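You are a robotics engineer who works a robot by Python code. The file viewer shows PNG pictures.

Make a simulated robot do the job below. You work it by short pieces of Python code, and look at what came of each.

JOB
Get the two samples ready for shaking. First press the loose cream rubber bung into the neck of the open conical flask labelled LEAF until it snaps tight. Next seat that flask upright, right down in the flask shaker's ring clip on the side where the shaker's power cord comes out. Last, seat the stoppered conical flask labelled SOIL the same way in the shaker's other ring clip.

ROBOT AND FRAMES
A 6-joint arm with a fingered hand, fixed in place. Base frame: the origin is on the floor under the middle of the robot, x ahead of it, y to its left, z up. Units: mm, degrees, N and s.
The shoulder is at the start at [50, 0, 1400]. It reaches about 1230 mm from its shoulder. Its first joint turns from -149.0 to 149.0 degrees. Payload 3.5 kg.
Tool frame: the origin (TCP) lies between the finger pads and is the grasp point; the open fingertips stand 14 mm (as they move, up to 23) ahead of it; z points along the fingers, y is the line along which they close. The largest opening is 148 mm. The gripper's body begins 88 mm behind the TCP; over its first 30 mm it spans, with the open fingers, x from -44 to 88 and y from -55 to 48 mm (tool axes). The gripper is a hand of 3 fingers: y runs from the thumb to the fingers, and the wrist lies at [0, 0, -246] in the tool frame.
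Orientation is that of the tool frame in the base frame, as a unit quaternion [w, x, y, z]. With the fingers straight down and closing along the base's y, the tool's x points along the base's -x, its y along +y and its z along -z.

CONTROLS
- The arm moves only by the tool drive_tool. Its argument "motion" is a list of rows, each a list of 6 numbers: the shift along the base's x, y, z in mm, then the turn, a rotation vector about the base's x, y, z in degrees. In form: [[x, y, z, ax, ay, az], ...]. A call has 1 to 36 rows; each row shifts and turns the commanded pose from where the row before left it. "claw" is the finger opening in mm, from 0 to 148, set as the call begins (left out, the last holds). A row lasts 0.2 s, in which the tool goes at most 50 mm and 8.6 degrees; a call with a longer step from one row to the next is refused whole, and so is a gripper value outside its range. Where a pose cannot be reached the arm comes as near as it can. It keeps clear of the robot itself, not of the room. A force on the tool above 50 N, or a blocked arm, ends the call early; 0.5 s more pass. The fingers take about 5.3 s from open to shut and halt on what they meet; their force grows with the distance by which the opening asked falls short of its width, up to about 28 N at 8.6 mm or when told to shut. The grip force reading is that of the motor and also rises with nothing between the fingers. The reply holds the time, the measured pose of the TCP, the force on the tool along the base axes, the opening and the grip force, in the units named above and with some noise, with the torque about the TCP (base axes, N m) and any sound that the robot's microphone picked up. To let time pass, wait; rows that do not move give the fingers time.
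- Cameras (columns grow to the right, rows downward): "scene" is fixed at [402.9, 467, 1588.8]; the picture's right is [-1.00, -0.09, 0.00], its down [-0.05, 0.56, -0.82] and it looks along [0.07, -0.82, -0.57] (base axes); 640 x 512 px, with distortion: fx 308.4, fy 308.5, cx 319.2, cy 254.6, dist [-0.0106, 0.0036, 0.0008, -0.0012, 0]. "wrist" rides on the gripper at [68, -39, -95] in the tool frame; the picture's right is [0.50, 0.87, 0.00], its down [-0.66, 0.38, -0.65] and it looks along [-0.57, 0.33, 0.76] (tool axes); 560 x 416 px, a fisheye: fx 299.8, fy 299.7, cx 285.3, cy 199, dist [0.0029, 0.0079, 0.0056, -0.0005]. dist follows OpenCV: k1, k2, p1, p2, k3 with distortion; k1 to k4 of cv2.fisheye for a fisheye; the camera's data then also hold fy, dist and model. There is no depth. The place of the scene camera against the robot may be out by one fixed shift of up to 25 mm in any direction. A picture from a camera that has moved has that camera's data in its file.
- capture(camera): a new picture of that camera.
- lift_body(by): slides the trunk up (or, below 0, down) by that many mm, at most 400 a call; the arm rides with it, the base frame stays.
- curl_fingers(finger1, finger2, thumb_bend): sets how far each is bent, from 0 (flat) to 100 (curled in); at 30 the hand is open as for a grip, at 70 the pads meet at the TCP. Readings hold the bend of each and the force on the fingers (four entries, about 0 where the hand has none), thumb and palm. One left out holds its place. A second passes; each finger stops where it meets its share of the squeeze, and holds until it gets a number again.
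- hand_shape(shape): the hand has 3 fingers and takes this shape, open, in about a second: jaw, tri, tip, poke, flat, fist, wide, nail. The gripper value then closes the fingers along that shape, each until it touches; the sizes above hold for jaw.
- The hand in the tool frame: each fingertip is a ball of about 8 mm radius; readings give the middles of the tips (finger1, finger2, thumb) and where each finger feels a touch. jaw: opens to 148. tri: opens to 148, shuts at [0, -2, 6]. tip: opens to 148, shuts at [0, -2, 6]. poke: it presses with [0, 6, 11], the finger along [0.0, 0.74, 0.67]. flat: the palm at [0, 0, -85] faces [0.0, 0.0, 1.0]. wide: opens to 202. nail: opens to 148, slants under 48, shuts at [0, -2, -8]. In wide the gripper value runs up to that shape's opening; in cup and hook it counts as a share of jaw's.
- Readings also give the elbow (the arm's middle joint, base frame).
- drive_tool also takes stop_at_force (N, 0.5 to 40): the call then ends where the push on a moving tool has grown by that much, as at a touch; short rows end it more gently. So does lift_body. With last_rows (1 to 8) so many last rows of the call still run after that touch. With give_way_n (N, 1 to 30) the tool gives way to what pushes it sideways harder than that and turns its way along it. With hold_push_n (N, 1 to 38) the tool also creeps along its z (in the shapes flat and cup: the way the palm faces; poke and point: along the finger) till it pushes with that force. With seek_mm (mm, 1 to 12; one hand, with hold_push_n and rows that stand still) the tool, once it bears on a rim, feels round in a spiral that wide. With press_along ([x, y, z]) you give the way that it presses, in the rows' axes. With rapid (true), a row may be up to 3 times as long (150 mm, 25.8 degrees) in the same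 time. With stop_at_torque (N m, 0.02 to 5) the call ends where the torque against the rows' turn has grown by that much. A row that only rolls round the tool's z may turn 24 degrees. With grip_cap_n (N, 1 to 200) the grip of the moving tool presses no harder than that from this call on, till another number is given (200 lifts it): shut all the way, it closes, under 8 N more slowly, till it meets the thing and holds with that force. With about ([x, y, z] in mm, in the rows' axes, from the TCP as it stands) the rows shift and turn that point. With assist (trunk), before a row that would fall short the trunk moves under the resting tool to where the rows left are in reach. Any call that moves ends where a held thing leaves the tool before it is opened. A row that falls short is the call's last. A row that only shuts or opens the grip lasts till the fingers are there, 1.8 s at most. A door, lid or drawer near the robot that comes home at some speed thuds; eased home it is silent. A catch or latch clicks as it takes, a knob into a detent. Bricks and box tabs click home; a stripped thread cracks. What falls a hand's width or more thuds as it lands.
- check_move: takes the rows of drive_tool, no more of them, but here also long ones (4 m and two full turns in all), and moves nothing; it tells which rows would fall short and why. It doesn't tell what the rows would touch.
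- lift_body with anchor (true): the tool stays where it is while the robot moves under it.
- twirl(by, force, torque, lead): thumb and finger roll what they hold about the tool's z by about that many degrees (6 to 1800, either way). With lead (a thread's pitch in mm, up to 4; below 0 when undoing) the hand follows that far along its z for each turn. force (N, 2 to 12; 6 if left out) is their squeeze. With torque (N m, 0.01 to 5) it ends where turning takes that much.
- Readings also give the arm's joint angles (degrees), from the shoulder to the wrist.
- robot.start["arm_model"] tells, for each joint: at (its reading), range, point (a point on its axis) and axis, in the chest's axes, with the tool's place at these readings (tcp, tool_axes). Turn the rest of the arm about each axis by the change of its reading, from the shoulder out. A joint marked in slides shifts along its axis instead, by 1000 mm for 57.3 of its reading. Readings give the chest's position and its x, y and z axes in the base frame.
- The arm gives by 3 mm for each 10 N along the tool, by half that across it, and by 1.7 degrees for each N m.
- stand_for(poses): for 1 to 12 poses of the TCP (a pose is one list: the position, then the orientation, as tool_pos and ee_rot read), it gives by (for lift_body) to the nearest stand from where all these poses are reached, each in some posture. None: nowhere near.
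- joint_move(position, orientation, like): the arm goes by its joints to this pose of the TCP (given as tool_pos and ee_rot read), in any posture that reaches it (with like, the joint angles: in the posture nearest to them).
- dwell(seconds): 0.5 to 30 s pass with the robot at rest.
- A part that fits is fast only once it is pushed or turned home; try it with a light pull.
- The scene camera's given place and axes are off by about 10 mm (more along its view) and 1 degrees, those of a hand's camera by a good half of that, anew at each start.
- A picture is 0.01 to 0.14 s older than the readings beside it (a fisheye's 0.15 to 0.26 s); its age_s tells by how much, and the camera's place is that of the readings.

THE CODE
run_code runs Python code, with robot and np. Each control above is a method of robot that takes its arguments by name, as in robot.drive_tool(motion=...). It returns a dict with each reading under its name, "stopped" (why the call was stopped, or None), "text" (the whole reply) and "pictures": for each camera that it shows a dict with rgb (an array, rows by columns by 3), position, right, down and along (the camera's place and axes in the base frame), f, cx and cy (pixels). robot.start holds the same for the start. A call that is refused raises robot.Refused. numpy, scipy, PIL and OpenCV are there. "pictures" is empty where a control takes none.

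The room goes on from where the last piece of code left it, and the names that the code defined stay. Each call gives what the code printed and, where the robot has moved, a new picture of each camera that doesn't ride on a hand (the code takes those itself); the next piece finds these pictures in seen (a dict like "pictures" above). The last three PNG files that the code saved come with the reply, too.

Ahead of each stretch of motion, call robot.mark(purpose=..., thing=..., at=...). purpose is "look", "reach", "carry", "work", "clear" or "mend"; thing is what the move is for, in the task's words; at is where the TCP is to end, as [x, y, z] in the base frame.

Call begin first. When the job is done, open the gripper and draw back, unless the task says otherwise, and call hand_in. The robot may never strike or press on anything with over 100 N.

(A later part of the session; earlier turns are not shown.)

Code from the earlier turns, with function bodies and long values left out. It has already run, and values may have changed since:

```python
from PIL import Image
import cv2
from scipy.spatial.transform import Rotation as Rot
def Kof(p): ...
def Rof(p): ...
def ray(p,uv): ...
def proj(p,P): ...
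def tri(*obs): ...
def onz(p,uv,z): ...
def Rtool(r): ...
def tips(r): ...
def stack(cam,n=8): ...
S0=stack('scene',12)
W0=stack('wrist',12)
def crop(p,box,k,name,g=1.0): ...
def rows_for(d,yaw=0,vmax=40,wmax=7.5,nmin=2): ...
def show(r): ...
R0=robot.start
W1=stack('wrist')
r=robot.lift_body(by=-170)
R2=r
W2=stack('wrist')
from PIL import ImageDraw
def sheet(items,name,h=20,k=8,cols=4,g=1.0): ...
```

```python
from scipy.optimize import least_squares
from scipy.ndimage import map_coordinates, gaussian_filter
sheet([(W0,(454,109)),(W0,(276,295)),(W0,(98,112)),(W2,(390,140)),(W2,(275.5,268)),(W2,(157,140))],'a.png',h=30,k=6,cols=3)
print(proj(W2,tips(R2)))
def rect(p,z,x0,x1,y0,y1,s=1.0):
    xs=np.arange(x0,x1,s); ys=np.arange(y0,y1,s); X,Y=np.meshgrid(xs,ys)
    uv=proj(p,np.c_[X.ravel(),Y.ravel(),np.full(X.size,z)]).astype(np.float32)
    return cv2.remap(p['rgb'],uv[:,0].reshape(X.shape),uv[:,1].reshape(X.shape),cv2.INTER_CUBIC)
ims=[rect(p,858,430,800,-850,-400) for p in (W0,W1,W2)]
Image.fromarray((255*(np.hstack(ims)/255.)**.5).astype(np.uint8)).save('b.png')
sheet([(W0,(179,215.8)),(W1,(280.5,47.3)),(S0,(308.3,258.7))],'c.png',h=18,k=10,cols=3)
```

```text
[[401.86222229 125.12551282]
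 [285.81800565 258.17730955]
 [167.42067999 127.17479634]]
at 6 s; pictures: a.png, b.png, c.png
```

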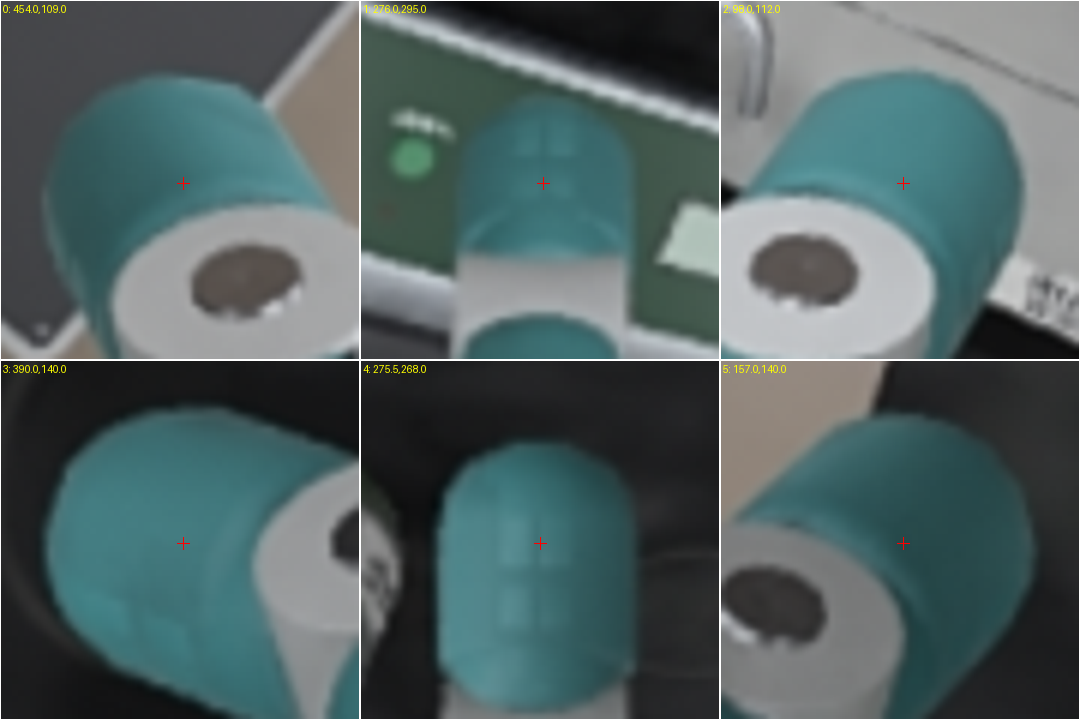

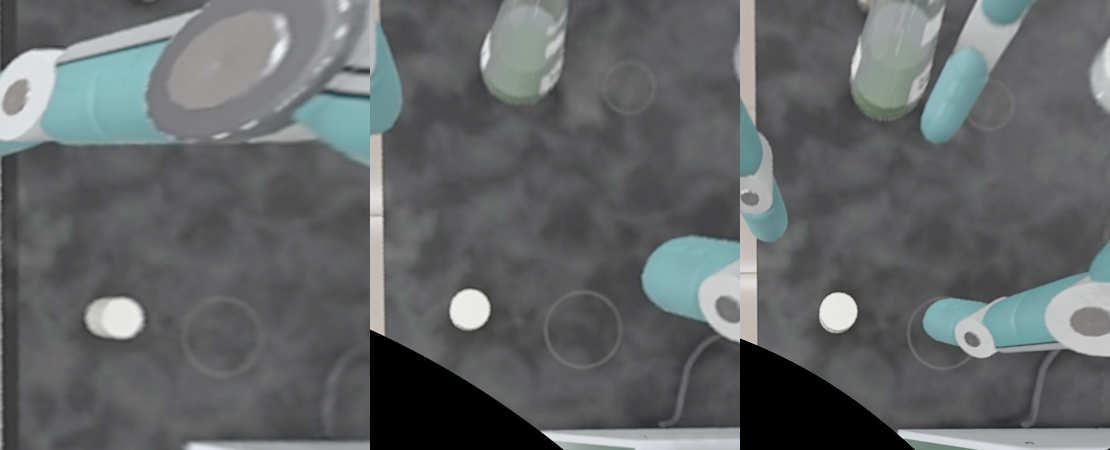

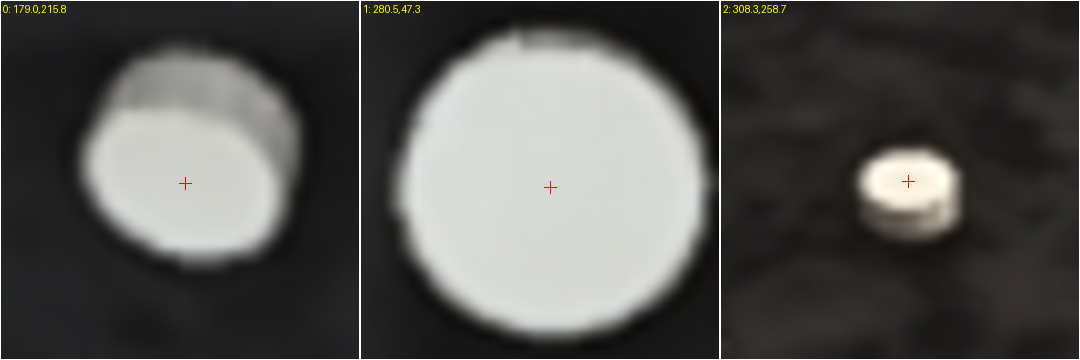

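```python
def gray(a):
    g=np.log(a.astype(np.float32).mean(2)+3); return gaussian_filter(g,1.2)-gaussian_filter(g,12)
def match(pa,pb,z,pts,h=28,sr=26,thr=0.75):
    out=[]
    for x,y in pts:
        A=rect(pa,z,x-h,x+h+1,y-h,y+h+1); B=rect(pb,z,x-h-sr,x+h+sr+1,y-h-sr,y+h+sr+1)
        if A.max()>95 or A.min()<3: out.append(None); continue
        B=np.clip(B,12,70)
        c=cv2.matchTemplate(gray(B),gray(A),cv2.TM_CCOEFF_NORMED); j,i=np.unravel_index(c.argmax(),c.shape)
        if c.max()<thr or min(i,j)==0 or max(i,j)==2*sr: out.append(None); continue
        dx=i-sr+.5*(c[j,i-1]-c[j,i+1])/(c[j,i-1]-2*c[j,i]+c[j,i+1]); dy=j-sr+.5*(c[j-1,i]-c[j+1,i])/(c[j-1,i]-2*c[j,i]+c[j+1,i])
        out.append((proj(pb,[x+dx,y+dy,z])[0],dx,dy,c.max()))
    return out
grid=[(x,y) for x in range(485,760,35) for y in range(-780,-450,35)]
m0=match(W1,W0,858,grid); m2=match(W1,W2,858,grid)
P={'W0':W0,'W1':W1,'W2':W2,'S':S0}
feat={}
for g,a,b in zip(grid,m0,m2):
    if a or b:
        o={'W1':proj(W1,[*g,858])[0]}
        if a:o['W0']=a[0]
        if b:o['W2']=b[0]
        feat['b%d_%d'%g]=o
        print(g,a and np.round(a[1:],2),b and np.round(b[1:],2))
feat['bung']={'W0':(178.8,215.8),'W1':(280.6,47.7),'W2':(277.3,85.5),'S':(308.3,258.6)}
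feat['floor']={'W1':(93.3,36.2),'W2':(72.9,46)}
feat['O']={'W1':(424,8),'W2':(512.5,32),'W0':(224.7,285.3)}
feat['gc']={'W1':(440,33.2),'W2':(535.2,78),'W0':(213.3,296.9),'S':(230+357/9-.5,180+749/9-.5)}
feat['screw']={'W1':(439,43),'W2':(528,90.7),'W0':(208,294.7)}
feat['mouth']={'W1':(224.5,250.7),'W2':(208.2,362.2),'S':(230+661/9-.5,180+225/9-.5)}
feat['soiltop']={'W0':(325+372/12-.5,315+752/12-.5),'S':(140+272/12-.5,340+203/12-.5)}
feat['corner+']={'S':(140+660/5-.5,180+786/5-.5),'W0':(683/2-.5,589/2-.5)}
# camera frame correction: rotation (deg, camera axes), shift (mm, camera axes)
def corr(p,d):
    R=Rof(p); R2_=R@Rot.from_rotvec(np.radians(d[:3])).as_matrix(); q=dict(p)
    q['position']=np.array(p['position'])+R@d[3:6]; q['right'],q['down'],q['along']=R2_.T; return q
def tipmodel(rad,ang,e):
    o=[]
    for a in (30,150,270):
        u=np.array([np.cos(np.radians(a)),np.sin(np.radians(a)),0])
        o.append(u*rad+[0,0,6]-e*(np.array([0,0,np.cos(np.radians(ang))])-u*np.sin(np.radians(ang))))
    return np.array(o)
Rt0=Rot.from_quat([0,1,0,0]).as_matrix()
WT=dict(W0); WT['position']=np.array([67.7,-39.1,-95.3]); WT['right']=np.array([.5,.866,0]); WT['along']=np.array([-.866*.6535,.5*.6535,.757]); WT['down']=np.cross(WT['along'],WT['right'])
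tipobs=[(82.3,-3,[(452.3,111.8),(276,294.8),(97,114.5)]),(52.8,22,[(390.3,140),(275,267.6),(156,141)])]
sobs=[(tips(R0),[(428.75,207.0),(385.0,204.9),(402.0,191.5)])]
def bundle(feat,usetips=1.0,verbose=True):
    names=list(feat); X0=[tri(*[(P[k],uv) for k,uv in feat[n].items()])[0] for n in names]
    for i,n in enumerate(names):
        if n[0]=='b' and n[1].isdigit(): k=list(feat[n])[0]; X0[i]=onz(P[k],feat[n][k],858)
        if n=='floor': X0[i]=onz(W1,feat[n]['W1'],0)
    idx={k:[i for i,n in enumerate(names) if k in feat[n]] for k in P}
    ob={k:np.array([feat[names[i]][k] for i in idx[k]]) for k in P}
    bi=[i for i,n in enumerate(names) if n[0]=='b' and n[1].isdigit()]
    wk=[k for k in P if k!='S']; nw=len(wk)
    def f(x,det=False):
        X=x[14+6*nw:].reshape(-1,3); res=[]; D={}
        for k in P:
            if not idx[k]: continue
            q=corr(P[k],x[6:12]) if k=='S' else corr(P[k],x[:6]+x[14+6*wk.index(k):20+6*wk.index(k)])
            e=proj(q,X[idx[k]])-ob[k]; D[k]=np.sqrt((e**2).mean()); res.append(e.ravel()/0.4)
        res+= [(X[bi,2]-x[12])/0.1,[X[names.index('floor'),2]/1],x[:3]/0.8,x[3:6]/5,x[6:9]/1.,x[9:12]/15,[(x[13]-1)/2],(x[14:14+6*nw].reshape(-1,6)/[.06,.06,.06,.3,.3,.3]).ravel()]
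        q=corr(WT,x[:6])
        for rad,ang,o in tipobs:
            e=proj(q,tipmodel(rad,ang,x[13]))-o; D['t%d'%rad]=e.round(1).tolist(); res.append(usetips*e.ravel()/1.5)
        for T,o in sobs: res.append((proj(corr(S0,x[6:12]),T)-o).ravel()/0.7)
        return D if det else np.concatenate(res)
    x0=np.r_[np.zeros(12),858,1,np.zeros(6*nw),np.ravel(X0)]
    sol=least_squares(f,x0,loss='soft_l1',x_scale='jac'); x=sol.x; X=x[14+6*nw:].reshape(-1,3)
    sd=np.sqrt(np.diag(np.linalg.inv(sol.jac.T@sol.jac))); SD=sd[14+6*nw:].reshape(-1,3)
    if verbose:
        print('wrist',x[:6].round(2),sd[:6].round(2),'scene',x[6:12].round(2),'bench',x[12].round(1),sd[12].round(1),'e',x[13].round(1)); print(f(x,True))
        for i,n in enumerate(names):
            if i not in bi: print(n,X[i].round(1),SD[i].round(1))
    return x,dict(zip(names,X))
bundle(feat,0.0); xs,PT=bundle(feat,1.0)
```

```text
(485, -675) [6.67 5.99 0.86] None
(485, -640) [6.37 5.36 0.93] None
(485, -605) [6.49 5.23 0.92] [1.85 7.71 0.87]
(520, -745) None [-0.1  15.4   0.85]
(520, -710) None [ 0.37 14.79  0.93]
(520, -675) [7.28 6.88 0.85] [-0.46 12.28  0.88]
(520, -640) [5.58 5.01 0.92] [-1.6  10.29  0.93]
(520, -605) [6.38 5.46 0.93] [-1.27  7.43  0.94]
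(555, -710) None [-2.64 15.18  0.96]
(555, -675) [7.42 7.14 0.91] [-3.42 12.11  0.97]
(555, -640) [6.27 5.61 0.94] [-3.99 10.64  0.94]
(555, -605) [6.64 5.35 0.95] [-3.74  7.63  0.94]
(590, -710) None [-5.85 15.54  0.87]
(590, -675) [8.26 6.55 0.82] [-5.07 12.58  0.95]
(590, -640) [8.02 5.26 0.93] [-5.94 10.27  0.94]
(590, -605) [6.74 5.62 0.95] [-5.82  8.16  0.95]
(590, -570) None [-7.3   6.71  0.83]
(590, -535) None [-7.08  3.92  0.87]
(590, -500) None [-7.21  2.68  0.89]
(625, -710) None [-7.49 15.76  0.8 ]
(625, -675) [9.78 6.62 0.83] [-6.77 12.66  0.92]
(625, -640) [8.85 5.46 0.85] [-7.3  11.29  0.89]
(625, -605) [7.5  6.01 0.8 ] [-6.9   8.25  0.91]
(625, -570) [9.34 6.47 0.87] None
(625, -535) [8.44 6.61 0.91] None
(625, -500) [8.47 7.09 0.89] None
(625, -465) [8.23 7.39 0.82] [-9.49  0.93  0.91]
(660, -710) None [-9.07 16.16  0.82]
(660, -675) [10.72  7.15  0.89] [-9.42 13.15  0.9 ]
(660, -640) [10.17  6.09  0.93] [-9.11 11.23  0.91]
(660, -605) [10.04  6.57  0.9 ] [-10.1    8.8    0.94]
(660, -570) [9.15 6.17 0.9 ] None
(660, -535) [9.36 6.17 0.85] None
(660, -500) [9.48 7.87 0.87] None
(660, -465) [10.2   7.76  0.87] [-10.     1.22   0.84]
(695, -710) None [-10.8   15.2    0.84]
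(695, -675) [9.68 7.18 0.92] [-11.73  13.42   0.91]
(695, -640) [9.84 6.49 0.92] [-11.02  10.67   0.93]
(695, -500) [10.13  7.72  0.84] None
(695, -465) [10.8   7.64  0.8 ] None
(730, -745) None [-11.15  17.42   0.87]
(730, -710) None [-11.75  16.37   0.76]
(730, -675) [9.5  8.84 0.79] [-13.42  12.76   0.83]
(730, -465) None [-14.66   3.17   0.88]
wrist [  0.59  -0.21   0.47  21.66  -1.37 -12.65] [0.11 0.39 0.44 2.49 3.98 4.74] scene [ -0.58   0.2   -0.91 -11.32  12.08 -83.87] bench 832.1 5.7 e 1.0
{'W0': np.float64(0.22944409574694888), 'W1': np.float64(0.29622318583298735), 'W2': np.float64(0.2136508844382648), 'S': np.float64(0.48397695311737493), 't82': [[-45.9, 1.1], [-21.5, -6.5], [-14.2, 9.9]], 't52': [[-46.2, 1.5], [-24.7, -5.8], [-20.1, 6.3]]}
bung [ 543.3 -522.8  848.2] [2.3 2.2 5.7]
floor [-186.7 -963.9   -0. ] [6.7 6.7 1. ]
O [ 657.3 -373.9  892.1] [3.9 3.5 5.8]
gc [ 682.8 -389.8  914.6] [3.9 3.8 5.9]
screw [ 695.3 -398.3  904.8] [4.  3.8 5.9]
mouth [ 596.6 -783.4  978.8] [1.9 3.2 5.6]
soiltop [ 812.6  120.3 1003.1] [9.9 7.5 6.7]
corner+ [604.8 -84.  856.8] [6.4 4.9 6.7]
wrist [ 0.84  0.25  0.23  4.97 -0.76 -3.2 ] [0.14 0.15 0.19 0.54 0.91 1.38] scene [ -0.28   0.18  -0.72   0.81   7.78 -29.11] bench 845.1 2.8 e 2.5
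{'W0': np.float64(0.2264458837188935), 'W1': np.float64(0.28738581507824373), 'W2': np.float64(0.20703565948122635), 'S': np.float64(0.2680690637932189), 't82': [[-1.1, 0.0], [0.5, 0.1], [-0.5, 1.0]], 't52': [[-1.3, -0.7], [0.4, 0.3], [0.0, 0.3]]}
bung [ 531.1 -530.9  860.9] [1.  1.2 2.7]
floor [-188.9 -975.3   -0. ] [4.6 4.6 1. ]
O [ 638.3 -388.9  902. ] [1.8 1.5 2.8]
gc [ 663.4 -403.6  922.6] [2.1 1.6 2.8]
screw [ 674.7 -411.8  914. ] [2.2 1.6 3. ]
mouth [ 583.7 -778.4  983.1] [1.2 2.6 2.9]
soiltop [ 789.2   85.8 1004.7] [4.6 3.7 3.2]
corner+ [ 590.7 -110.6  865.3] [3.  2.6 3.1]
at 6 s; pictures: none, as the robot has not moved
```

```python
robot.mark(purpose='reach',thing='loose cream rubber bung',at=[531,-531,865])
r=robot.lift_body(by=-80,stop_at_force=None) if False else robot.lift_body(by=-80)
show(r)
R3=r; W3=stack('wrist'); S3=stack('scene')
crop(W3,(0,0,560,416),2,'a.png')
crop(W3,(220,90,330,200),9,'b.png',0.7)
crop(S3,(280,215,340,275),14,'c.png',0.8)
```

```text
{'stopped': None, 'clock': 7.6, 'tool_pos': [533.6, -534.3, 903.2], 'ee_rot': [-0.001, 0.708, 0.706, 0.0], 'ft_force': [-0.1, 0.3, -0.5], 'moment': [-0.03, 0.01, 0.0], 'width': 90.1, 'gripper_force': 0.0, 'finger forces': [0.1, 0.0, 0.0, 0.1, 0.0, 0.1], 'fingertips': [[45.4, 25.8, 6.4], [-46.2, 26.8, 6.0], [-0.5, -52.6, 5.9]], 'joint angles': [47.9, 0.0, 8.1, 8.1, 0.0, -90.0, -47.7]}
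at 8 s; pictures: scene, a.png, b.png, c.png
```

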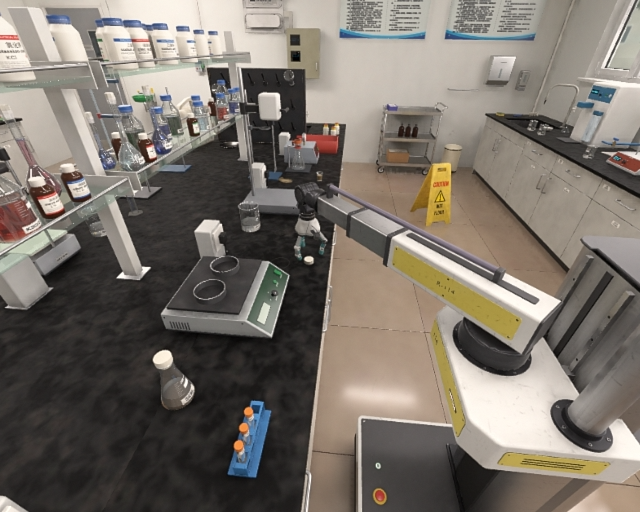

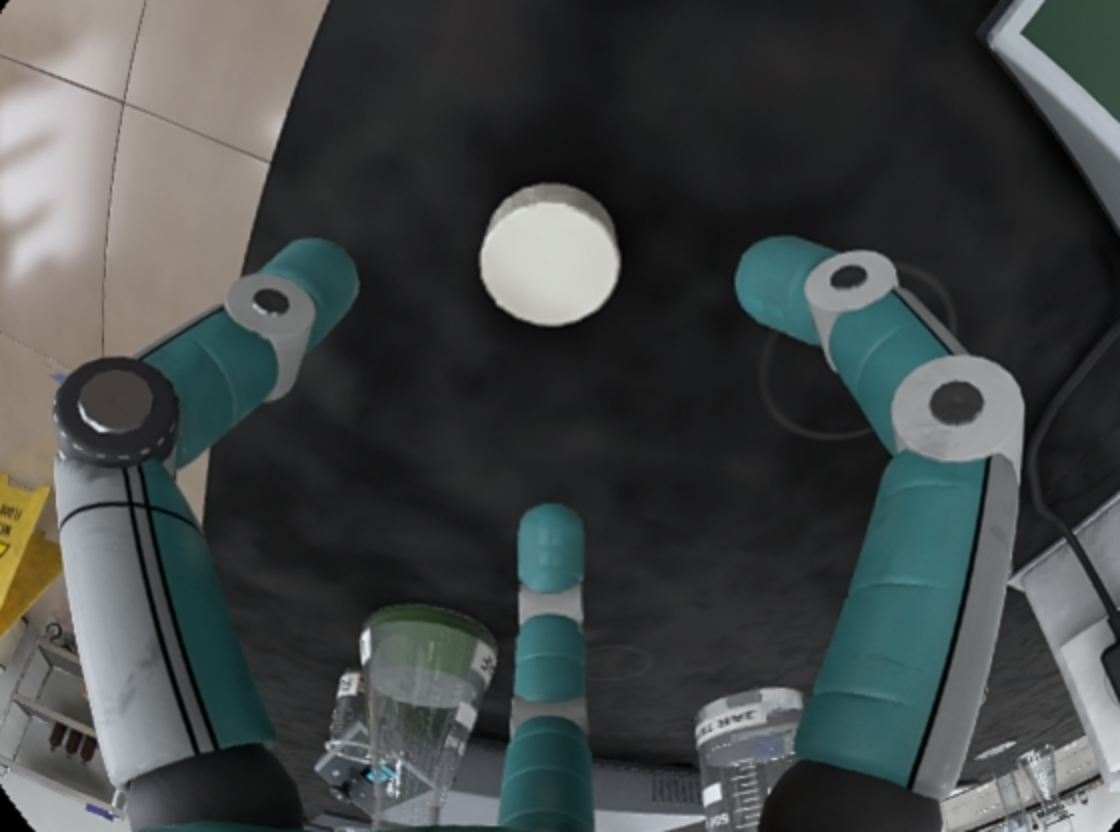

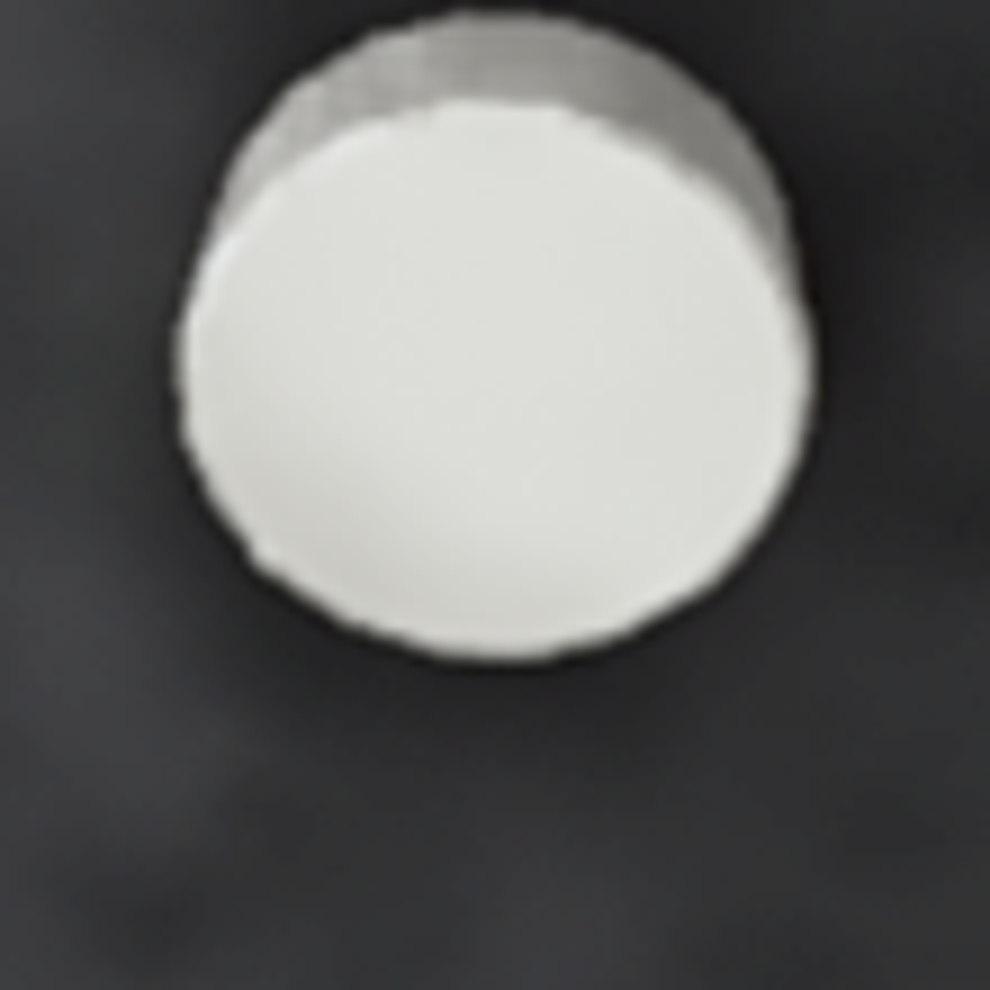

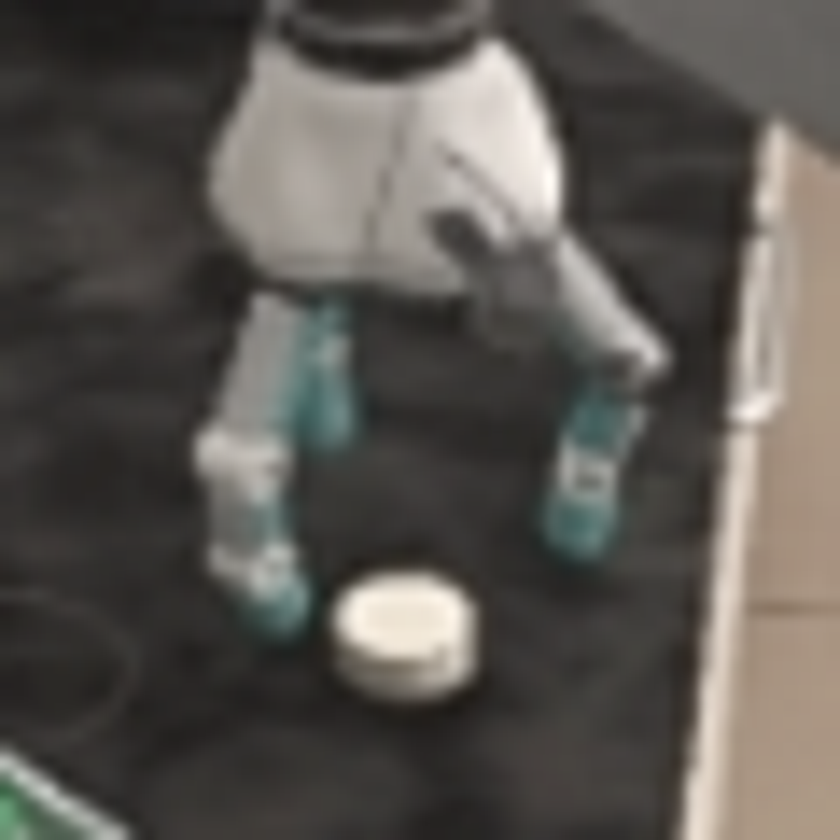

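```python
P['W3']=W3
feat['bung']['W3']=(220+496/9-.5,90+383/9-.5)
feat['floor']['W3']=(124/2-.5,103/2-.5)
c2,c3=corr(W2,xs[:6]),corr(W3,xs[:6])
grid=[(x,y) for x in range(480,720,30) for y in range(-720,-420,30)]
m=match(c2,c3,845,grid,h=22,sr=10)
for g,a in zip(grid,m):
    if a: feat['b3%d_%d'%g]={'W2':proj(c2,[*g,845])[0],'W3':a[0]}
print(len(feat))
sobs.append((tips(R3),[(280+276/14-.5,215+603/14-.5),(280+328/14-.5,215+420/14-.5),(280+577/14-.5,215+528/14-.5)]))
bundle(feat,0.0); xs,PT=bundle(feat,1.0)
def circ(c,r,n=72,a0=0,a1=360):
    a=np.radians(np.linspace(a0,a1,n,endpoint=False)); return np.c_[c[0]+r*np.cos(a),c[1]+r*np.sin(a),np.full(n,c[2])]
def edges(p,c,r,a0=0,a1=360,n=72,w=4,mode='fall'):
    g=gaussian_filter(p['rgb'].astype(float).mean(2),0.6)
    A=proj(p,circ(c,r,n,a0,a1)); B=proj(p,circ(c,r,n,a0+1,a1+1)); T=B-A; T/=np.linalg.norm(T,axis=1)[:,None]; N=np.c_[T[:,1],-T[:,0]]
    N*=np.sign(((A-proj(p,c))*N).sum(1))[:,None]
    t=np.arange(-w,w+.01,.1); out=[]
    for a,nn in zip(A,N):
        L=a+t[:,None]*nn; v=map_coordinates(g,[L[:,1],L[:,0]],order=3)
        s={'fall':-np.gradient(v),'rise':np.gradient(v),'ridge':v}[mode]; i=s.argmax()
        if 2<i<len(t)-3: out.append(L[i])
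    return np.array(out)
def fitc(p,E,z):
    Q=np.array([(lambda o,d:o+d*(z-o[2])/d[2])(*ray(p,e)) for e in E])[:,:2]
    s=least_squares(lambda x:np.linalg.norm(Q-x[:2],axis=1)-x[2],[*Q.mean(0),20],loss='soft_l1',f_scale=.3); return s.x.round(2),np.median(abs(s.fun)).round(2)
for k in ('W0','W1','W2','W3'):
    q=corr(P[k],xs[:6]); az=np.degrees(np.arctan2(*(PT['bung']-q['position'])[1::-1]))
    E=edges(q,PT['bung'],19,az-95,az+95,w=3)
    print(k,[fitc(q,E,z) for z in (850,860)])
q=corr(W3,xs[:6]); E=edges(q,PT['bung']-[0,0,15],19,az+115,az+245,w=4)
for z in (840,845,850): print(z,fitc(q,E,z))
```

```text
82
wrist [  0.77   0.22   0.31  12.11   3.89 -14.66] [0.12 0.34 0.38 2.05 2.24 3.32] scene [ -0.11  -0.06  -0.44   1.51  11.2  -43.97] bench 845.9 3.1 e 1.0
{'W0': np.float64(0.2302732436937934), 'W1': np.float64(0.3139968257760881), 'W2': np.float64(0.3900528351824282), 'S': np.float64(0.546669176423023), 'W3': np.float64(0.3185019734995331), 't82': [[-30.8, -6.3], [-9.6, -13.8], [3.4, -2.2]], 't52': [[-28.1, -7.8], [-10.9, -14.1], [-1.2, -5.1]]}
bung [ 536.6 -526.1  862.3] [1.9 2.  3.1]
floor [-1.864e+02 -9.719e+02 -1.000e-01] [4.3 5.8 1. ]
O [ 647.  -380.3  904.6] [3.3 3.1 3.4]
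gc [ 671.3 -396.   927.1] [3.2 3.3 3.2]
screw [ 684.3 -403.8  916.8] [3.4 3.3 3.6]
mouth [ 590.3 -780.5  988. ] [1.6 2.9 3.4]
soiltop [ 791.8   98.6 1014.1] [8.  5.7 4. ]
corner+ [593.6 -99.  871.6] [5.4 4.1 3.8]
wrist [ 1.09  0.46  0.38  4.63  0.95 -5.34] [0.12 0.12 0.16 0.54 0.99 1.59] scene [ -0.5    0.13  -0.88   1.67   4.69 -31.74] bench 839.8 1.9 e 4.1
{'W0': np.float64(0.24411411991777937), 'W1': np.float64(0.32943405133633186), 'W2': np.float64(0.39041353271955315), 'S': np.float64(0.3666751346997377), 'W3': np.float64(0.31801900274723155), 't82': [[-3.2, 0.1], [0.3, -0.1], [0.4, 1.6]], 't52': [[-1.4, -1.5], [0.1, 0.7], [-0.7, -0.0]]}
bung [ 531.9 -530.6  857.1] [0.6 0.8 2. ]
floor [-180.  -967.6   -0. ] [3.4 3.4 1. ]
O [ 640.4 -387.7  898.2] [1.4 1.1 2.3]
gc [ 664.9 -403.   919.7] [1.8 1.2 2.4]
screw [ 677.2 -410.8  910.1] [1.9 1.1 2.5]
mouth [ 585.3 -781.2  978.1] [1.  2.1 2.1]
soiltop [ 789.9   87.2 1003.4] [3.9 3.4 3.1]
corner+ [ 590.1 -109.   864.4] [2.7 2.3 2.9]
W0 [(array([ 541.65, -529.85,   19.85]), np.float64(0.18)), (array([ 531.14, -530.25,   19.36]), np.float64(0.17))]
W1 [(array([ 533.16, -530.04,   20.02]), np.float64(0.08)), (array([ 532.26, -528.37,   19.52]), np.float64(0.08))]
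W2 [(array([ 532.24, -532.72,   19.6 ]), np.float64(0.07)), (array([ 530.77, -529.8 ,   18.76]), np.float64(0.06))]
W3 [(array([ 533.43, -534.08,   19.77]), np.float64(0.09)), (array([ 531.14, -529.48,   18.48]), np.float64(0.08))]
840 (array([ 532.43, -531.87,   19.46]), np.float64(0.05))
845 (array([ 531.38, -529.77,   18.86]), np.float64(0.05))
850 (array([ 530.34, -527.68,   18.27]), np.float64(0.05))
at 8 s; pictures: none, as the robot has not moved
```

```python
def rays(p,uv):
    uv=np.atleast_2d(uv)
    if p['model']!='fisheye': return np.array([ray(p,u)[1] for u in uv])
    x=(uv[:,0]-p['cx'])/p['f']; y=(uv[:,1]-p['cy'])/p['fy']; td=np.hypot(x,y); k=p['dist']; t=td
    for _ in range(12): t=td/(1+k[0]*t**2+k[1]*t**4+k[2]*t**6+k[3]*t**8)
    return np.c_[np.sin(t)*x/td,np.sin(t)*y/td,np.cos(t)]@Rof(p).T
def intr(p,d):
    q=dict(p); q['f']=p['f']*(1+d[0]/100); q['fy']=p['fy']*(1+d[0]/100); q['cx']=p['cx']+d[1]; q['cy']=p['cy']+d[2]; q['dist']=np.array(p['dist'],float).copy(); q['dist'][0]+=d[3]/100; return q
CE=[]
for k in ('W0','W1','W2','W3'):
    q=corr(P[k],xs[:6]); az=np.degrees(np.arctan2(*(PT['bung']-q['position'])[1::-1]))
    CE.append(('bung',k,edges(q,PT['bung'],19,az-100,az+100,n=24,w=3)))
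def bundle2(feat,usetips=1.0,pi=(1,2,2,.5),verbose=True):
    names=list(feat); isb=lambda n:n[0]=='b' and n[1].isdigit(); X0=[]
    for n in names:
        if isb(n): k=list(feat[n])[0]; X0.append(onz(P[k],feat[n][k],840))
        elif n in PT: X0.append(PT[n])
        else: X0.append(tri(*[(P[k],uv) for k,uv in feat[n].items()])[0])
    idx={k:[i for i,n in enumerate(names) if k in feat[n]] for k in P}
    ob={k:np.array([feat[names[i]][k] for i in idx[k]]) for k in P}
    bi=[i for i,n in enumerate(names) if isb(n)]
    cn=sorted({c[0] for c in CE})
    wk=[k for k in P if k!='S']; nw=len(wk); o1=22; o2=o1+6*nw; o3=o2+len(cn)
    def cam(x,k): return intr(corr(P[k],x[6:12]),x[18:22]) if k=='S' else intr(corr(P[k],x[:6]+x[o1+6*wk.index(k):o1+6+6*wk.index(k)]),x[14:18])
    def f(x,det=False):
        X=x[o3:].reshape(-1,3); res=[]; D={}; C={k:cam(x,k) for k in P}
        for k in P:
            if not idx[k]: continue
            e=proj(C[k],X[idx[k]])-ob[k]; D[k]=round(float(np.sqrt((e**2).mean())),2); res.append(e.ravel()/0.4)
        res+= [(X[bi,2]-x[12])/0.1,[X[names.index('floor'),2]/1],x[:3]/0.8,x[3:6]/5,x[6:9]/1.,x[9:12]/15,[(x[13]-1)/2],(x[o1:o2].reshape(-1,6)/[.06,.06,.06,.3,.3,.3]).ravel(),x[14:18]/pi,x[18:22]/pi]
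        for n,k,E in CE:
            c=X[names.index(n)]; d=rays(C[k],E); o=C[k]['position']; Q=o+d*((c[2]-o[2])/d[:,2])[:,None]
            res.append((np.linalg.norm(Q-c,axis=1)-x[o2+cn.index(n)])/np.linalg.norm(c-o)*300/0.4)
        q=intr(corr(WT,x[:6]),x[14:18])
        for rad,ang,o in tipobs:
            e=proj(q,tipmodel(rad,ang,x[13]))-o; D['t%d'%rad]=e.round(1).tolist(); res.append(usetips*e.ravel()/1.5)
        for T,o in sobs: res.append((proj(C['S'],T)-o).ravel()/0.7)
        return D if det else np.concatenate(res)
    x0=np.r_[np.zeros(12),840,1,np.zeros(8),np.zeros(6*nw),np.full(len(cn),20.),np.ravel(X0)]
    sol=least_squares(f,x0,x_scale='jac',max_nfev=15); sol=least_squares(f,sol.x,loss='soft_l1',f_scale=1.5,x_scale='jac',max_nfev=25); x=sol.x; X=x[o3:].reshape(-1,3)
    sd=np.sqrt(np.diag(np.linalg.inv(sol.jac.T@sol.jac))); SD=sd[o3:].reshape(-1,3)
    if verbose:
        print('wrist',x[:6].round(2),sd[:6].round(2),x[14:18].round(2),'scene',x[6:12].round(2),x[18:22].round(2),'bench',x[12].round(1),sd[12].round(1),'e',x[13].round(1),'r',dict(zip(cn,x[o2:o3].round(2))),'cost',sol.cost); print(f(x,True))
        print(x[o1:o2].reshape(-1,6).round(2))
        for i,n in enumerate(names):
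            if i not in bi: print(n,X[i].round(1),SD[i].round(1))
    return x,dict(zip(names,X))
np.set_printoptions(suppress=True,linewidth=160)
x2,PT2=bundle2(feat,1.0); _=bundle2(feat,0.0)
for k in P: print(k,P[k]['position'].round(2),P[k]['along'].round(4))
```

```text
wrist [ 0.12  0.47  0.29  4.91  1.37 -5.37] [0.35 0.32 0.14 0.52 0.88 1.52] [ 0.15  0.5   5.73 -0.19] scene [ -0.3    0.01  -1.05   2.92   9.8  -25.32] [-0.61 -0.4   0.16  0.01] bench 839.1 1.7 e 4.0 r {'bung': np.float64(19.12)} cost 185.92881132227967
{'W0': 0.26, 'W1': 0.31, 'W2': 0.38, 'S': 0.4, 'W3': 0.35, 't82': [[-3.0, 0.3], [0.1, -0.0], [0.3, 1.6]], 't52': [[-1.4, -1.6], [-0.1, 0.6], [-0.8, -0.3]]}
[[ 0.05  0.02  0.05  0.13 -0.37 -0.07]
 [ 0.09  0.09 -0.34 -0.24 -0.7   5.64]
 [-0.16 -0.01  0.04  0.69  0.78 -1.58]
 [-0.03 -0.04  0.03  0.05  0.35 -0.08]]
bung [ 532.  -531.1  856.9] [0.5 0.6 1.6]
floor [-181.1 -963.2   -0.1] [4.2 3.7 1. ]
O [ 639.7 -387.4  897.3] [1.3 1.1 2.1]
gc [ 664.5 -402.5  918.7] [1.5 1.1 2. ]
screw [ 676.7 -410.4  909. ] [1.6 1.1 2.2]
mouth [ 585.4 -782.3  977.5] [1.  2.1 2. ]
soiltop [ 787.5   88.2 1000.8] [4.3 4.  3.2]
corner+ [ 588.8 -109.   862.3] [2.6 2.5 2.8]
wrist [  0.27   0.38   0.19  12.8    4.13 -15.76] [0.31 0.41 0.36 1.79 1.98 3.18] [ 0.43  1.24  2.77 -0.33] scene [ -0.14  -0.27  -0.53   1.71  12.54 -30.83] [-1.22 -1.14  0.44  0.03] bench 846.1 2.8 e 1.0 r {'bung': np.float64(19.53)} cost 162.80954986265607
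{'W0': 0.22, 'W1': 0.29, 'W2': 0.38, 'S': 0.51, 'W3': 0.36, 't82': [[-32.0, -5.9], [-10.3, -14.1], [3.5, -2.1]], 't52': [[-29.3, -7.7], [-11.7, -14.5], [-1.5, -5.3]]}
[[-0.01 -0.01  0.01  0.05 -0.02 -0.08]
 [ 0.06  0.15 -0.28 -0.17 -0.34  1.6 ]
 [-0.11 -0.01  0.05  0.62  0.82 -2.71]
 [ 0.03 -0.06  0.04 -0.27 -0.1   0.06]]
bung [ 536.8 -526.2  862.9] [1.7 1.8 2.7]
floor [-187.  -972.5   -0.1] [4.7 5.9 1. ]
O [ 646.1 -379.8  904.8] [3.  2.8 3. ]
gc [ 670.8 -395.2  927. ] [2.9 3.  2.9]
screw [ 683.6 -403.2  916.9] [3.  3.  3.1]
mouth [ 590.5 -780.   988.2] [1.5 2.9 3. ]
soiltop [ 790.1   97.7 1012.9] [7.9 5.8 3.9]
corner+ [593.  -99.4 870.8] [5.  3.7 3.4]
W0 [ 120.8 -548.6 1250.2] [ 0.565   0.3287 -0.7569]
W1 [ 494.1 -467.  1249.4] [ 0.3244 -0.5667 -0.7574]
W2 [ 495.4 -469.2 1078.5] [ 0.3243 -0.5671 -0.7572]
S [ 402.9  467.  1588.8] [ 0.0726 -0.821  -0.5662]
W3 [ 495.7 -468.2  998.7] [ 0.3255 -0.5675 -0.7563]
at 8 s; pictures: none, as the robot has not moved
```

```python
r=robot.dwell(seconds=0.5); show(r); print(r['chest position'],R3['chest position'],R2['chest position'])
R3b=r; W3b=stack('wrist'); print(W3b['position'],W3b['age_s'])
for p in (W3,W3b):
    q=dict(W3); q['rgb']=p['rgb']; q=corr(q,xs[:6]); E=edges(q,PT['bung'],19,az-95,az+95,w=7); print(fitc(q,E,857))
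```

```text
{'stopped': None, 'clock': 8.1, 'tool_pos': [533.5, -534.3, 904.7], 'ee_rot': [-0.001, 0.708, 0.706, 0.0], 'ft_force': [-0.2, -0.4, -0.5], 'moment': [-0.02, -0.03, 0.0], 'width': 90.1, 'gripper_force': 0.1, 'finger forces': [0.1, 0.0, 0.0, 0.0, 0.0, 0.1], 'fingertips': [[45.4, 25.8, 6.4], [-46.2, 26.8, 6.0], [-0.5, -52.6, 5.9]], 'joint angles': [47.9, 0.0, 8.1, 8.1, 0.0, -90.1, -47.7]}
[-0.5, -0.7, 1150.7] [0.3, 0.5, 1149.1] [0.4, 0.1, 1229.8]
[ 495.1 -468.2  999.8] 0.245
(array([ 531.83, -530.86,   18.87]), np.float64(0.09))
(array([ 531.56, -528.71,   21.02]), np.float64(1.59))
at 8 s; pictures: scene
```

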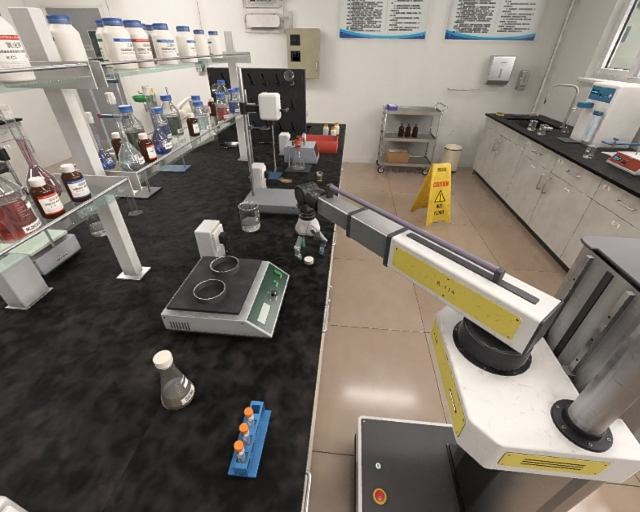

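```python
crop(W3b,(0,0,560,416),2,'a.png')
crop(W3b,(220,90,330,200),9,'b.png',0.7)
sheet([(W3b,(61,51.5)),(W3,(61.5,51))],'c.png',h=18,cols=2)
```

```text
at 8 s; pictures: a.png, b.png, c.png
```

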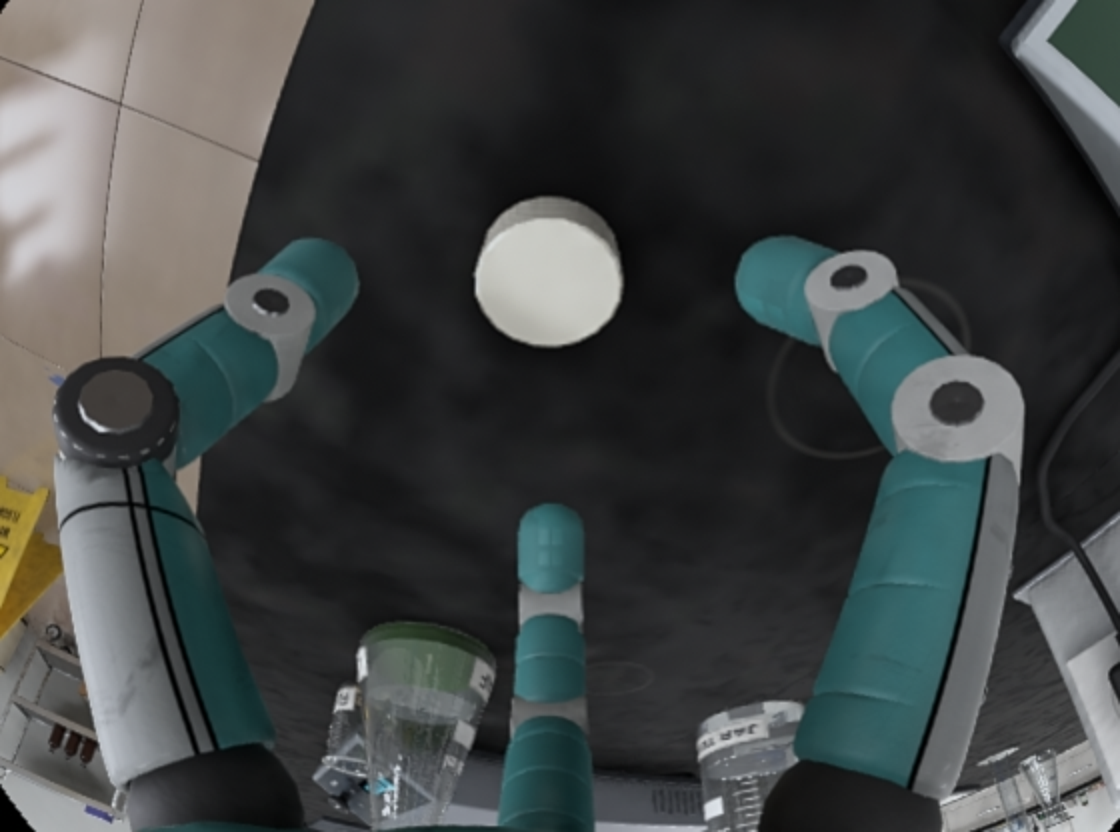

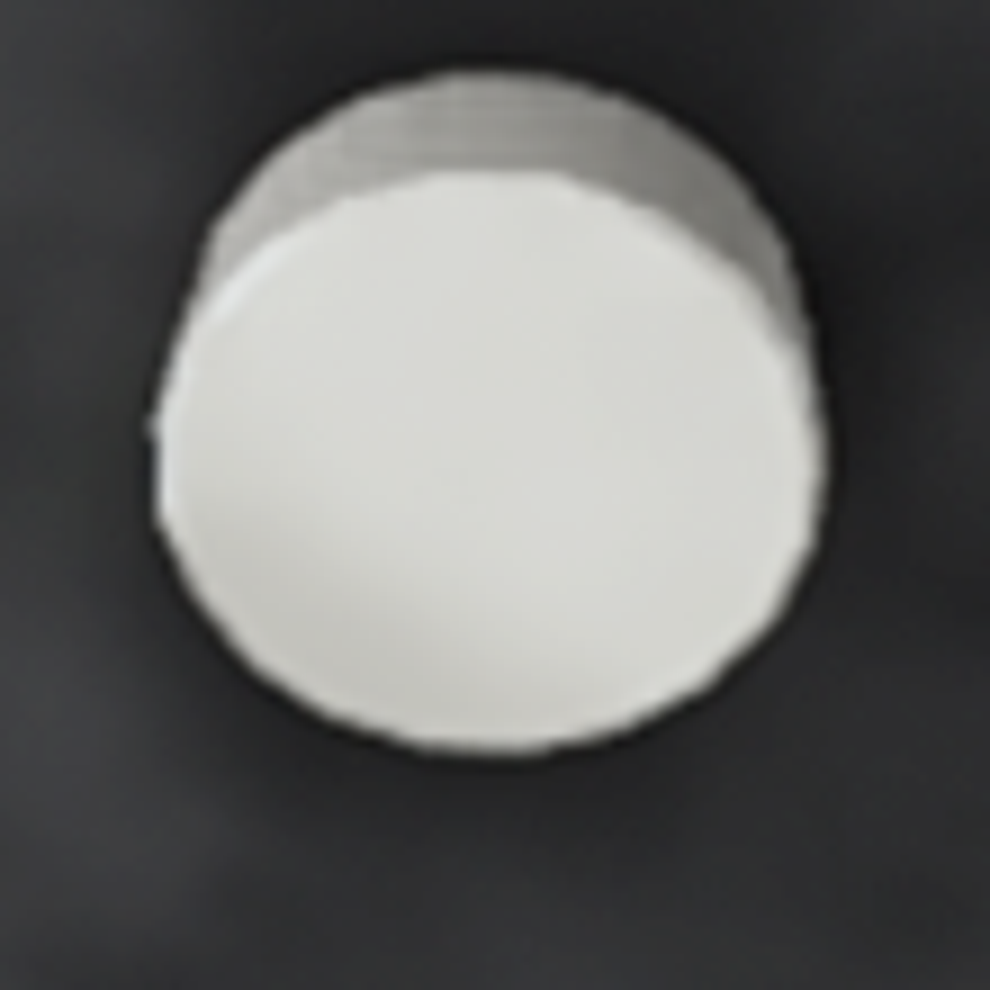

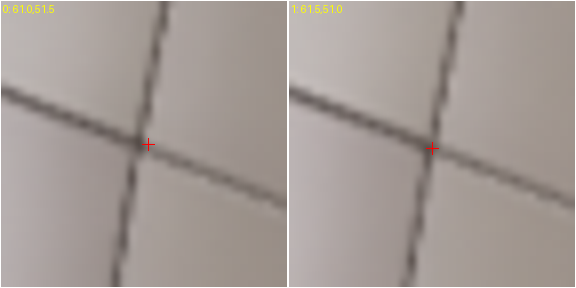

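```python
for p,z in ((W1,1249.6),(W2,1079.6+10),(W3,999.6+10),(W3b,999.6)):
    p['position']=np.array([495.1,-468.1,z])
W2['sz']=4; W3['sz']=4
P['W3b']=W3b
feat['bung']['W3b']=(220+490/9-.5,90+466/9-.5); feat['floor']['W3b']=(60.0,51.8)
c2,c3=corr(W1,xs[:6]),corr(W3b,xs[:6])
m=match(c2,c3,845,grid,h=22,sr=14)
for g,a in zip(grid,m):
    if a: feat['b4%d_%d'%g]={'W1':proj(c2,[*g,845])[0],'W3b':a[0]}
c=onz(c3,feat['bung']['W3b'],865)
CE.append(('bung','W3b',edges(c3,c,19,az-100,az+100,n=24,w=4)))
def bundle2(feat,usetips=1.0,pi=(.5,1.5,1.5,.3),verbose=True):
    names=list(feat); isb=lambda n:n[0]=='b' and n[1].isdigit(); X0=[]
    for n in names:
        if isb(n): k=list(feat[n])[0]; X0.append(onz(P[k],feat[n][k],850))
        elif n in PT: X0.append(PT[n])
        else: X0.append(tri(*[(P[k],uv) for k,uv in feat[n].items()])[0])
    idx={k:[i for i,n in enumerate(names) if k in feat[n]] for k in P}
    ob={k:np.array([feat[names[i]][k] for i in idx[k]]) for k in P}
    wt={k:np.array([0.2 if any(c[0]==names[i] and c[1]==k for c in CE) else 1 for i in idx[k]]) for k in P}
    bi=[i for i,n in enumerate(names) if isb(n)]
    cn=sorted({c[0] for c in CE})
    wk=[k for k in P if k!='S']; nw=len(wk); o1=22; o2=o1+6*nw; o3=o2+len(cn)
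    sig=np.array([[.06,.06,.06,P[k].get('sxy',.5),P[k].get('sxy',.5),P[k].get('sz',.5)] for k in wk])
    def cam(x,k):
        if k=='S': return intr(corr(P[k],x[6:12]),x[18:22])
        d=x[o1+6*wk.index(k):o1+6+6*wk.index(k)]
        q=intr(corr(P[k],x[:6]+np.r_[d[:3],0,0,0]),x[14:18]); q['position']=q['position']+d[3:]; return q
    def f(x,det=False):
        X=x[o3:].reshape(-1,3); res=[]; D={}; C={k:cam(x,k) for k in P}
        for k in P:
            if not idx[k]: continue
            e=(proj(C[k],X[idx[k]])-ob[k])*wt[k][:,None]; D[k]=round(float(np.sqrt((e**2).mean())),2); res.append(e.ravel()/0.4)
        res+= [(X[bi,2]-x[12])/0.1,[X[names.index('floor'),2]/1],x[:3]/0.8,x[3:6]/5,x[6:9]/1.,x[9:12]/15,[(x[13]-1)/2],(x[o1:o2].reshape(-1,6)/sig).ravel(),x[14:18]/pi,x[18:22]/pi]
        for n,k,E in CE:
            c=X[names.index(n)]; d=rays(C[k],E); o=C[k]['position']; Q=o+d*((c[2]-o[2])/d[:,2])[:,None]
            res.append((np.linalg.norm(Q-c,axis=1)-x[o2+cn.index(n)])/np.linalg.norm(c-o)*300/0.4)
        q=intr(corr(WT,x[:6]),x[14:18])
        for rad,ang,o in tipobs:
            e=proj(q,tipmodel(rad,ang,x[13]))-o; D['t%d'%rad]=e.round(1).tolist(); res.append(usetips*e.ravel()/1.5)
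        for T,o in sobs: res.append((proj(C['S'],T)-o).ravel()/0.7)
        return D if det else np.concatenate(res)
    x0=np.r_[np.zeros(12),850,1,np.zeros(8),np.zeros(6*nw),np.full(len(cn),20.),np.ravel(X0)]
    sol=least_squares(f,x0,x_scale='jac',max_nfev=15); sol=least_squares(f,sol.x,loss='soft_l1',f_scale=1.5,x_scale='jac',max_nfev=25); x=sol.x; X=x[o3:].reshape(-1,3)
    sd=np.sqrt(np.diag(np.linalg.inv(sol.jac.T@sol.jac))); SD=sd[o3:].reshape(-1,3)
    if verbose:
        print('wrist',x[:6].round(2),sd[:6].round(2),x[14:18].round(2),'scene',x[6:12].round(2),x[18:22].round(2),'bench',x[12].round(1),sd[12].round(1),'e',x[13].round(1),'r',dict(zip(cn,x[o2:o3].round(2))),'cost',sol.cost); print(f(x,True))
        print(x[o1:o2].reshape(-1,6).round(2))
        for i,n in enumerate(names):
            if i not in bi: print(n,X[i].round(1),SD[i].round(1))
    return x,dict(zip(names,X)),{k:cam(x,k) for k in P}
x2,PT,CAM=bundle2(feat,1.0)
q=CAM['W3b']; E=edges(q,PT['bung']-[0,0,13],19,az+115,az+245,w=4)
for z in (845,850,855): print(z,fitc(q,E,z))
```

```text
wrist [ 0.53  0.31  0.02  5.3  -1.54 -1.93] [0.23 0.29 0.13 0.45 0.7  1.18] [-0.08  1.41  0.91 -0.09] scene [ -0.09  -0.07  -0.48   5.96   9.02 -21.7 ] [-0.17 -0.12  0.06 -0.  ] bench 850.2 1.3 e 1.7 r {'bung': np.float64(18.92)} cost 177.62354441488603
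{'W0': 0.22, 'W1': 0.45, 'W2': 0.37, 'S': 0.21, 'W3': 0.35, 'W3b': 0.24, 't82': [[0.6, 0.2], [0.8, 0.0], [-0.7, 0.2]], 't52': [[-0.8, -0.3], [0.6, 0.0], [0.6, 0.0]]}
[[-0.03 -0.01 -0.01  0.09 -0.05  0.2 ]
 [ 0.02  0.19 -0.31 -0.19  0.12 -0.14]
 [-0.05 -0.03  0.02  0.4   0.14  0.49]
 [ 0.03 -0.01  0.08 -0.18 -0.15  0.59]
 [ 0.01 -0.06  0.02 -0.08 -0.04 -0.13]]
bung [ 530.8 -532.   865.4] [0.5 0.5 1.3]
floor [-195.7 -983.7    0. ] [3.5 3.2 1. ]
O [ 636.  -390.5  906.9] [1.2 1.  1.9]
gc [ 661.1 -404.8  927. ] [1.2 0.9 1.6]
screw [ 671.9 -413.   918.8] [1.4 0.9 1.8]
mouth [ 583.  -775.2  988.6] [0.9 1.9 1.6]
soiltop [ 785.9   82.3 1007.5] [3.6 3.2 2.6]
corner+ [ 589.7 -113.7  868.1] [2.3 2.2 2.2]
845 (array([ 532.12, -534.61,   19.74]), np.float64(0.06))
850 (array([ 531.03, -532.31,   19.1 ]), np.float64(0.05))
855 (array([ 529.95, -530.01,   18.46]), np.float64(0.05))
at 8 s; pictures: none, as the robot has not moved
```

```python
def wc(p): return intr(corr(p,x2[:6]),x2[14:18])
def sc(p): return intr(corr(p,x2[6:12]),x2[18:22])
robot.mark(purpose='reach',thing='loose cream rubber bung',at=[530.8,-532,866])
r=robot.drive_tool(motion=[[-2.6/4,2.4/4,0,0,0,0]]*4,claw=62); show(r)
r=robot.lift_body(by=-38.5,stop_at_force=3); show(r)
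if not r['stopped']:
    r=robot.drive_tool(motion=[[0]*6]*2,claw=26); print(r['text'])
R4=r; W4=stack('wrist'); S4=stack('scene')
crop(W4,(0,0,560,416),2,'a.png')
crop(S4,(280,220,340,280),14,'c.png',0.8)
```

```text
{'stopped': None, 'clock': 9.8, 'tool_pos': [531.3, -532.8, 904.1], 'ee_rot': [-0.001, 0.708, 0.706, 0.0], 'ft_force': [-0.3, -1.7, 0.0], 'moment': [-0.01, 0.03, 0.0], 'width': 61.4, 'gripper_force': 0.1, 'finger forces': [0.1, 0.0, 0.0, 0.0, 0.1, 0.0], 'fingertips': [[34.3, 19.7, 5.6], [-33.9, 18.4, 5.8], [-0.3, -39.7, 6.0]], 'joint angles': [47.9, 0.0, 7.9, 7.9, 0.0, -90.0, -47.7]}
{'stopped': None, 'clock': 12.7, 'tool_pos': [530.5, -531.8, 866.4], 'ee_rot': [-0.001, 0.708, 0.706, 0.0], 'ft_force': [-0.5, 0.2, 0.6], 'moment': [-0.02, -0.02, -0.02], 'width': 61.5, 'gripper_force': 0.1, 'finger forces': [0.0, 0.1, 0.0, 0.0, 0.0, 0.0], 'fingertips': [[34.3, 19.7, 5.6], [-33.9, 18.4, 5.8], [-0.3, -39.7, 6.0]], 'joint angles': [47.9, 0.0, 7.9, 7.9, 0.0, -90.1, -47.7]}
clock: 14.3
tool_pos: [530.5, -532.0, 866.5]
ee_rot: [-0.001, 0.708, 0.706, 0.0]
ft_force: [0.5, -0.7, -0.1]
mean force: [0.15, -0.17, 0.07]
moment: [0.02, 0.03, -0.04]
width: 33.9
gripper_force: 17.8
shape: jaw
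bend: [61.0, 62.0, 61.0]
finger forces: [16.9, 15.3, 0.1, 0.0, 16.5, 0.1]
fingertips: [[21.9, 13.0, 4.9], [-20.0, 11.2, 5.9], [-0.2, -22.8, 4.9]]
touch: [[18.0, 10.2, 5.6], [-14.5, 8.4, 5.9], [1.2, -17.5, 4.7]]
joint angles: [47.9, 0.0, 7.9, 7.9, 0.0, -90.1, -47.7]
elbow: [465.2, -460.1, 1110.9]
joints allow a turn about the tool's z of: [220.0, -120.0]
trunk travel left (down, up): [-626.0, 344.0]
chest position: [-0.7, -0.5, 1113.2]
chest axes: [[1.0, 0.0, 0.0], [0.0, 1.0, 0.0001], [0.0, -0.0001, 1.0]]
at 14 s; pictures: scene, a.png, c.png
```

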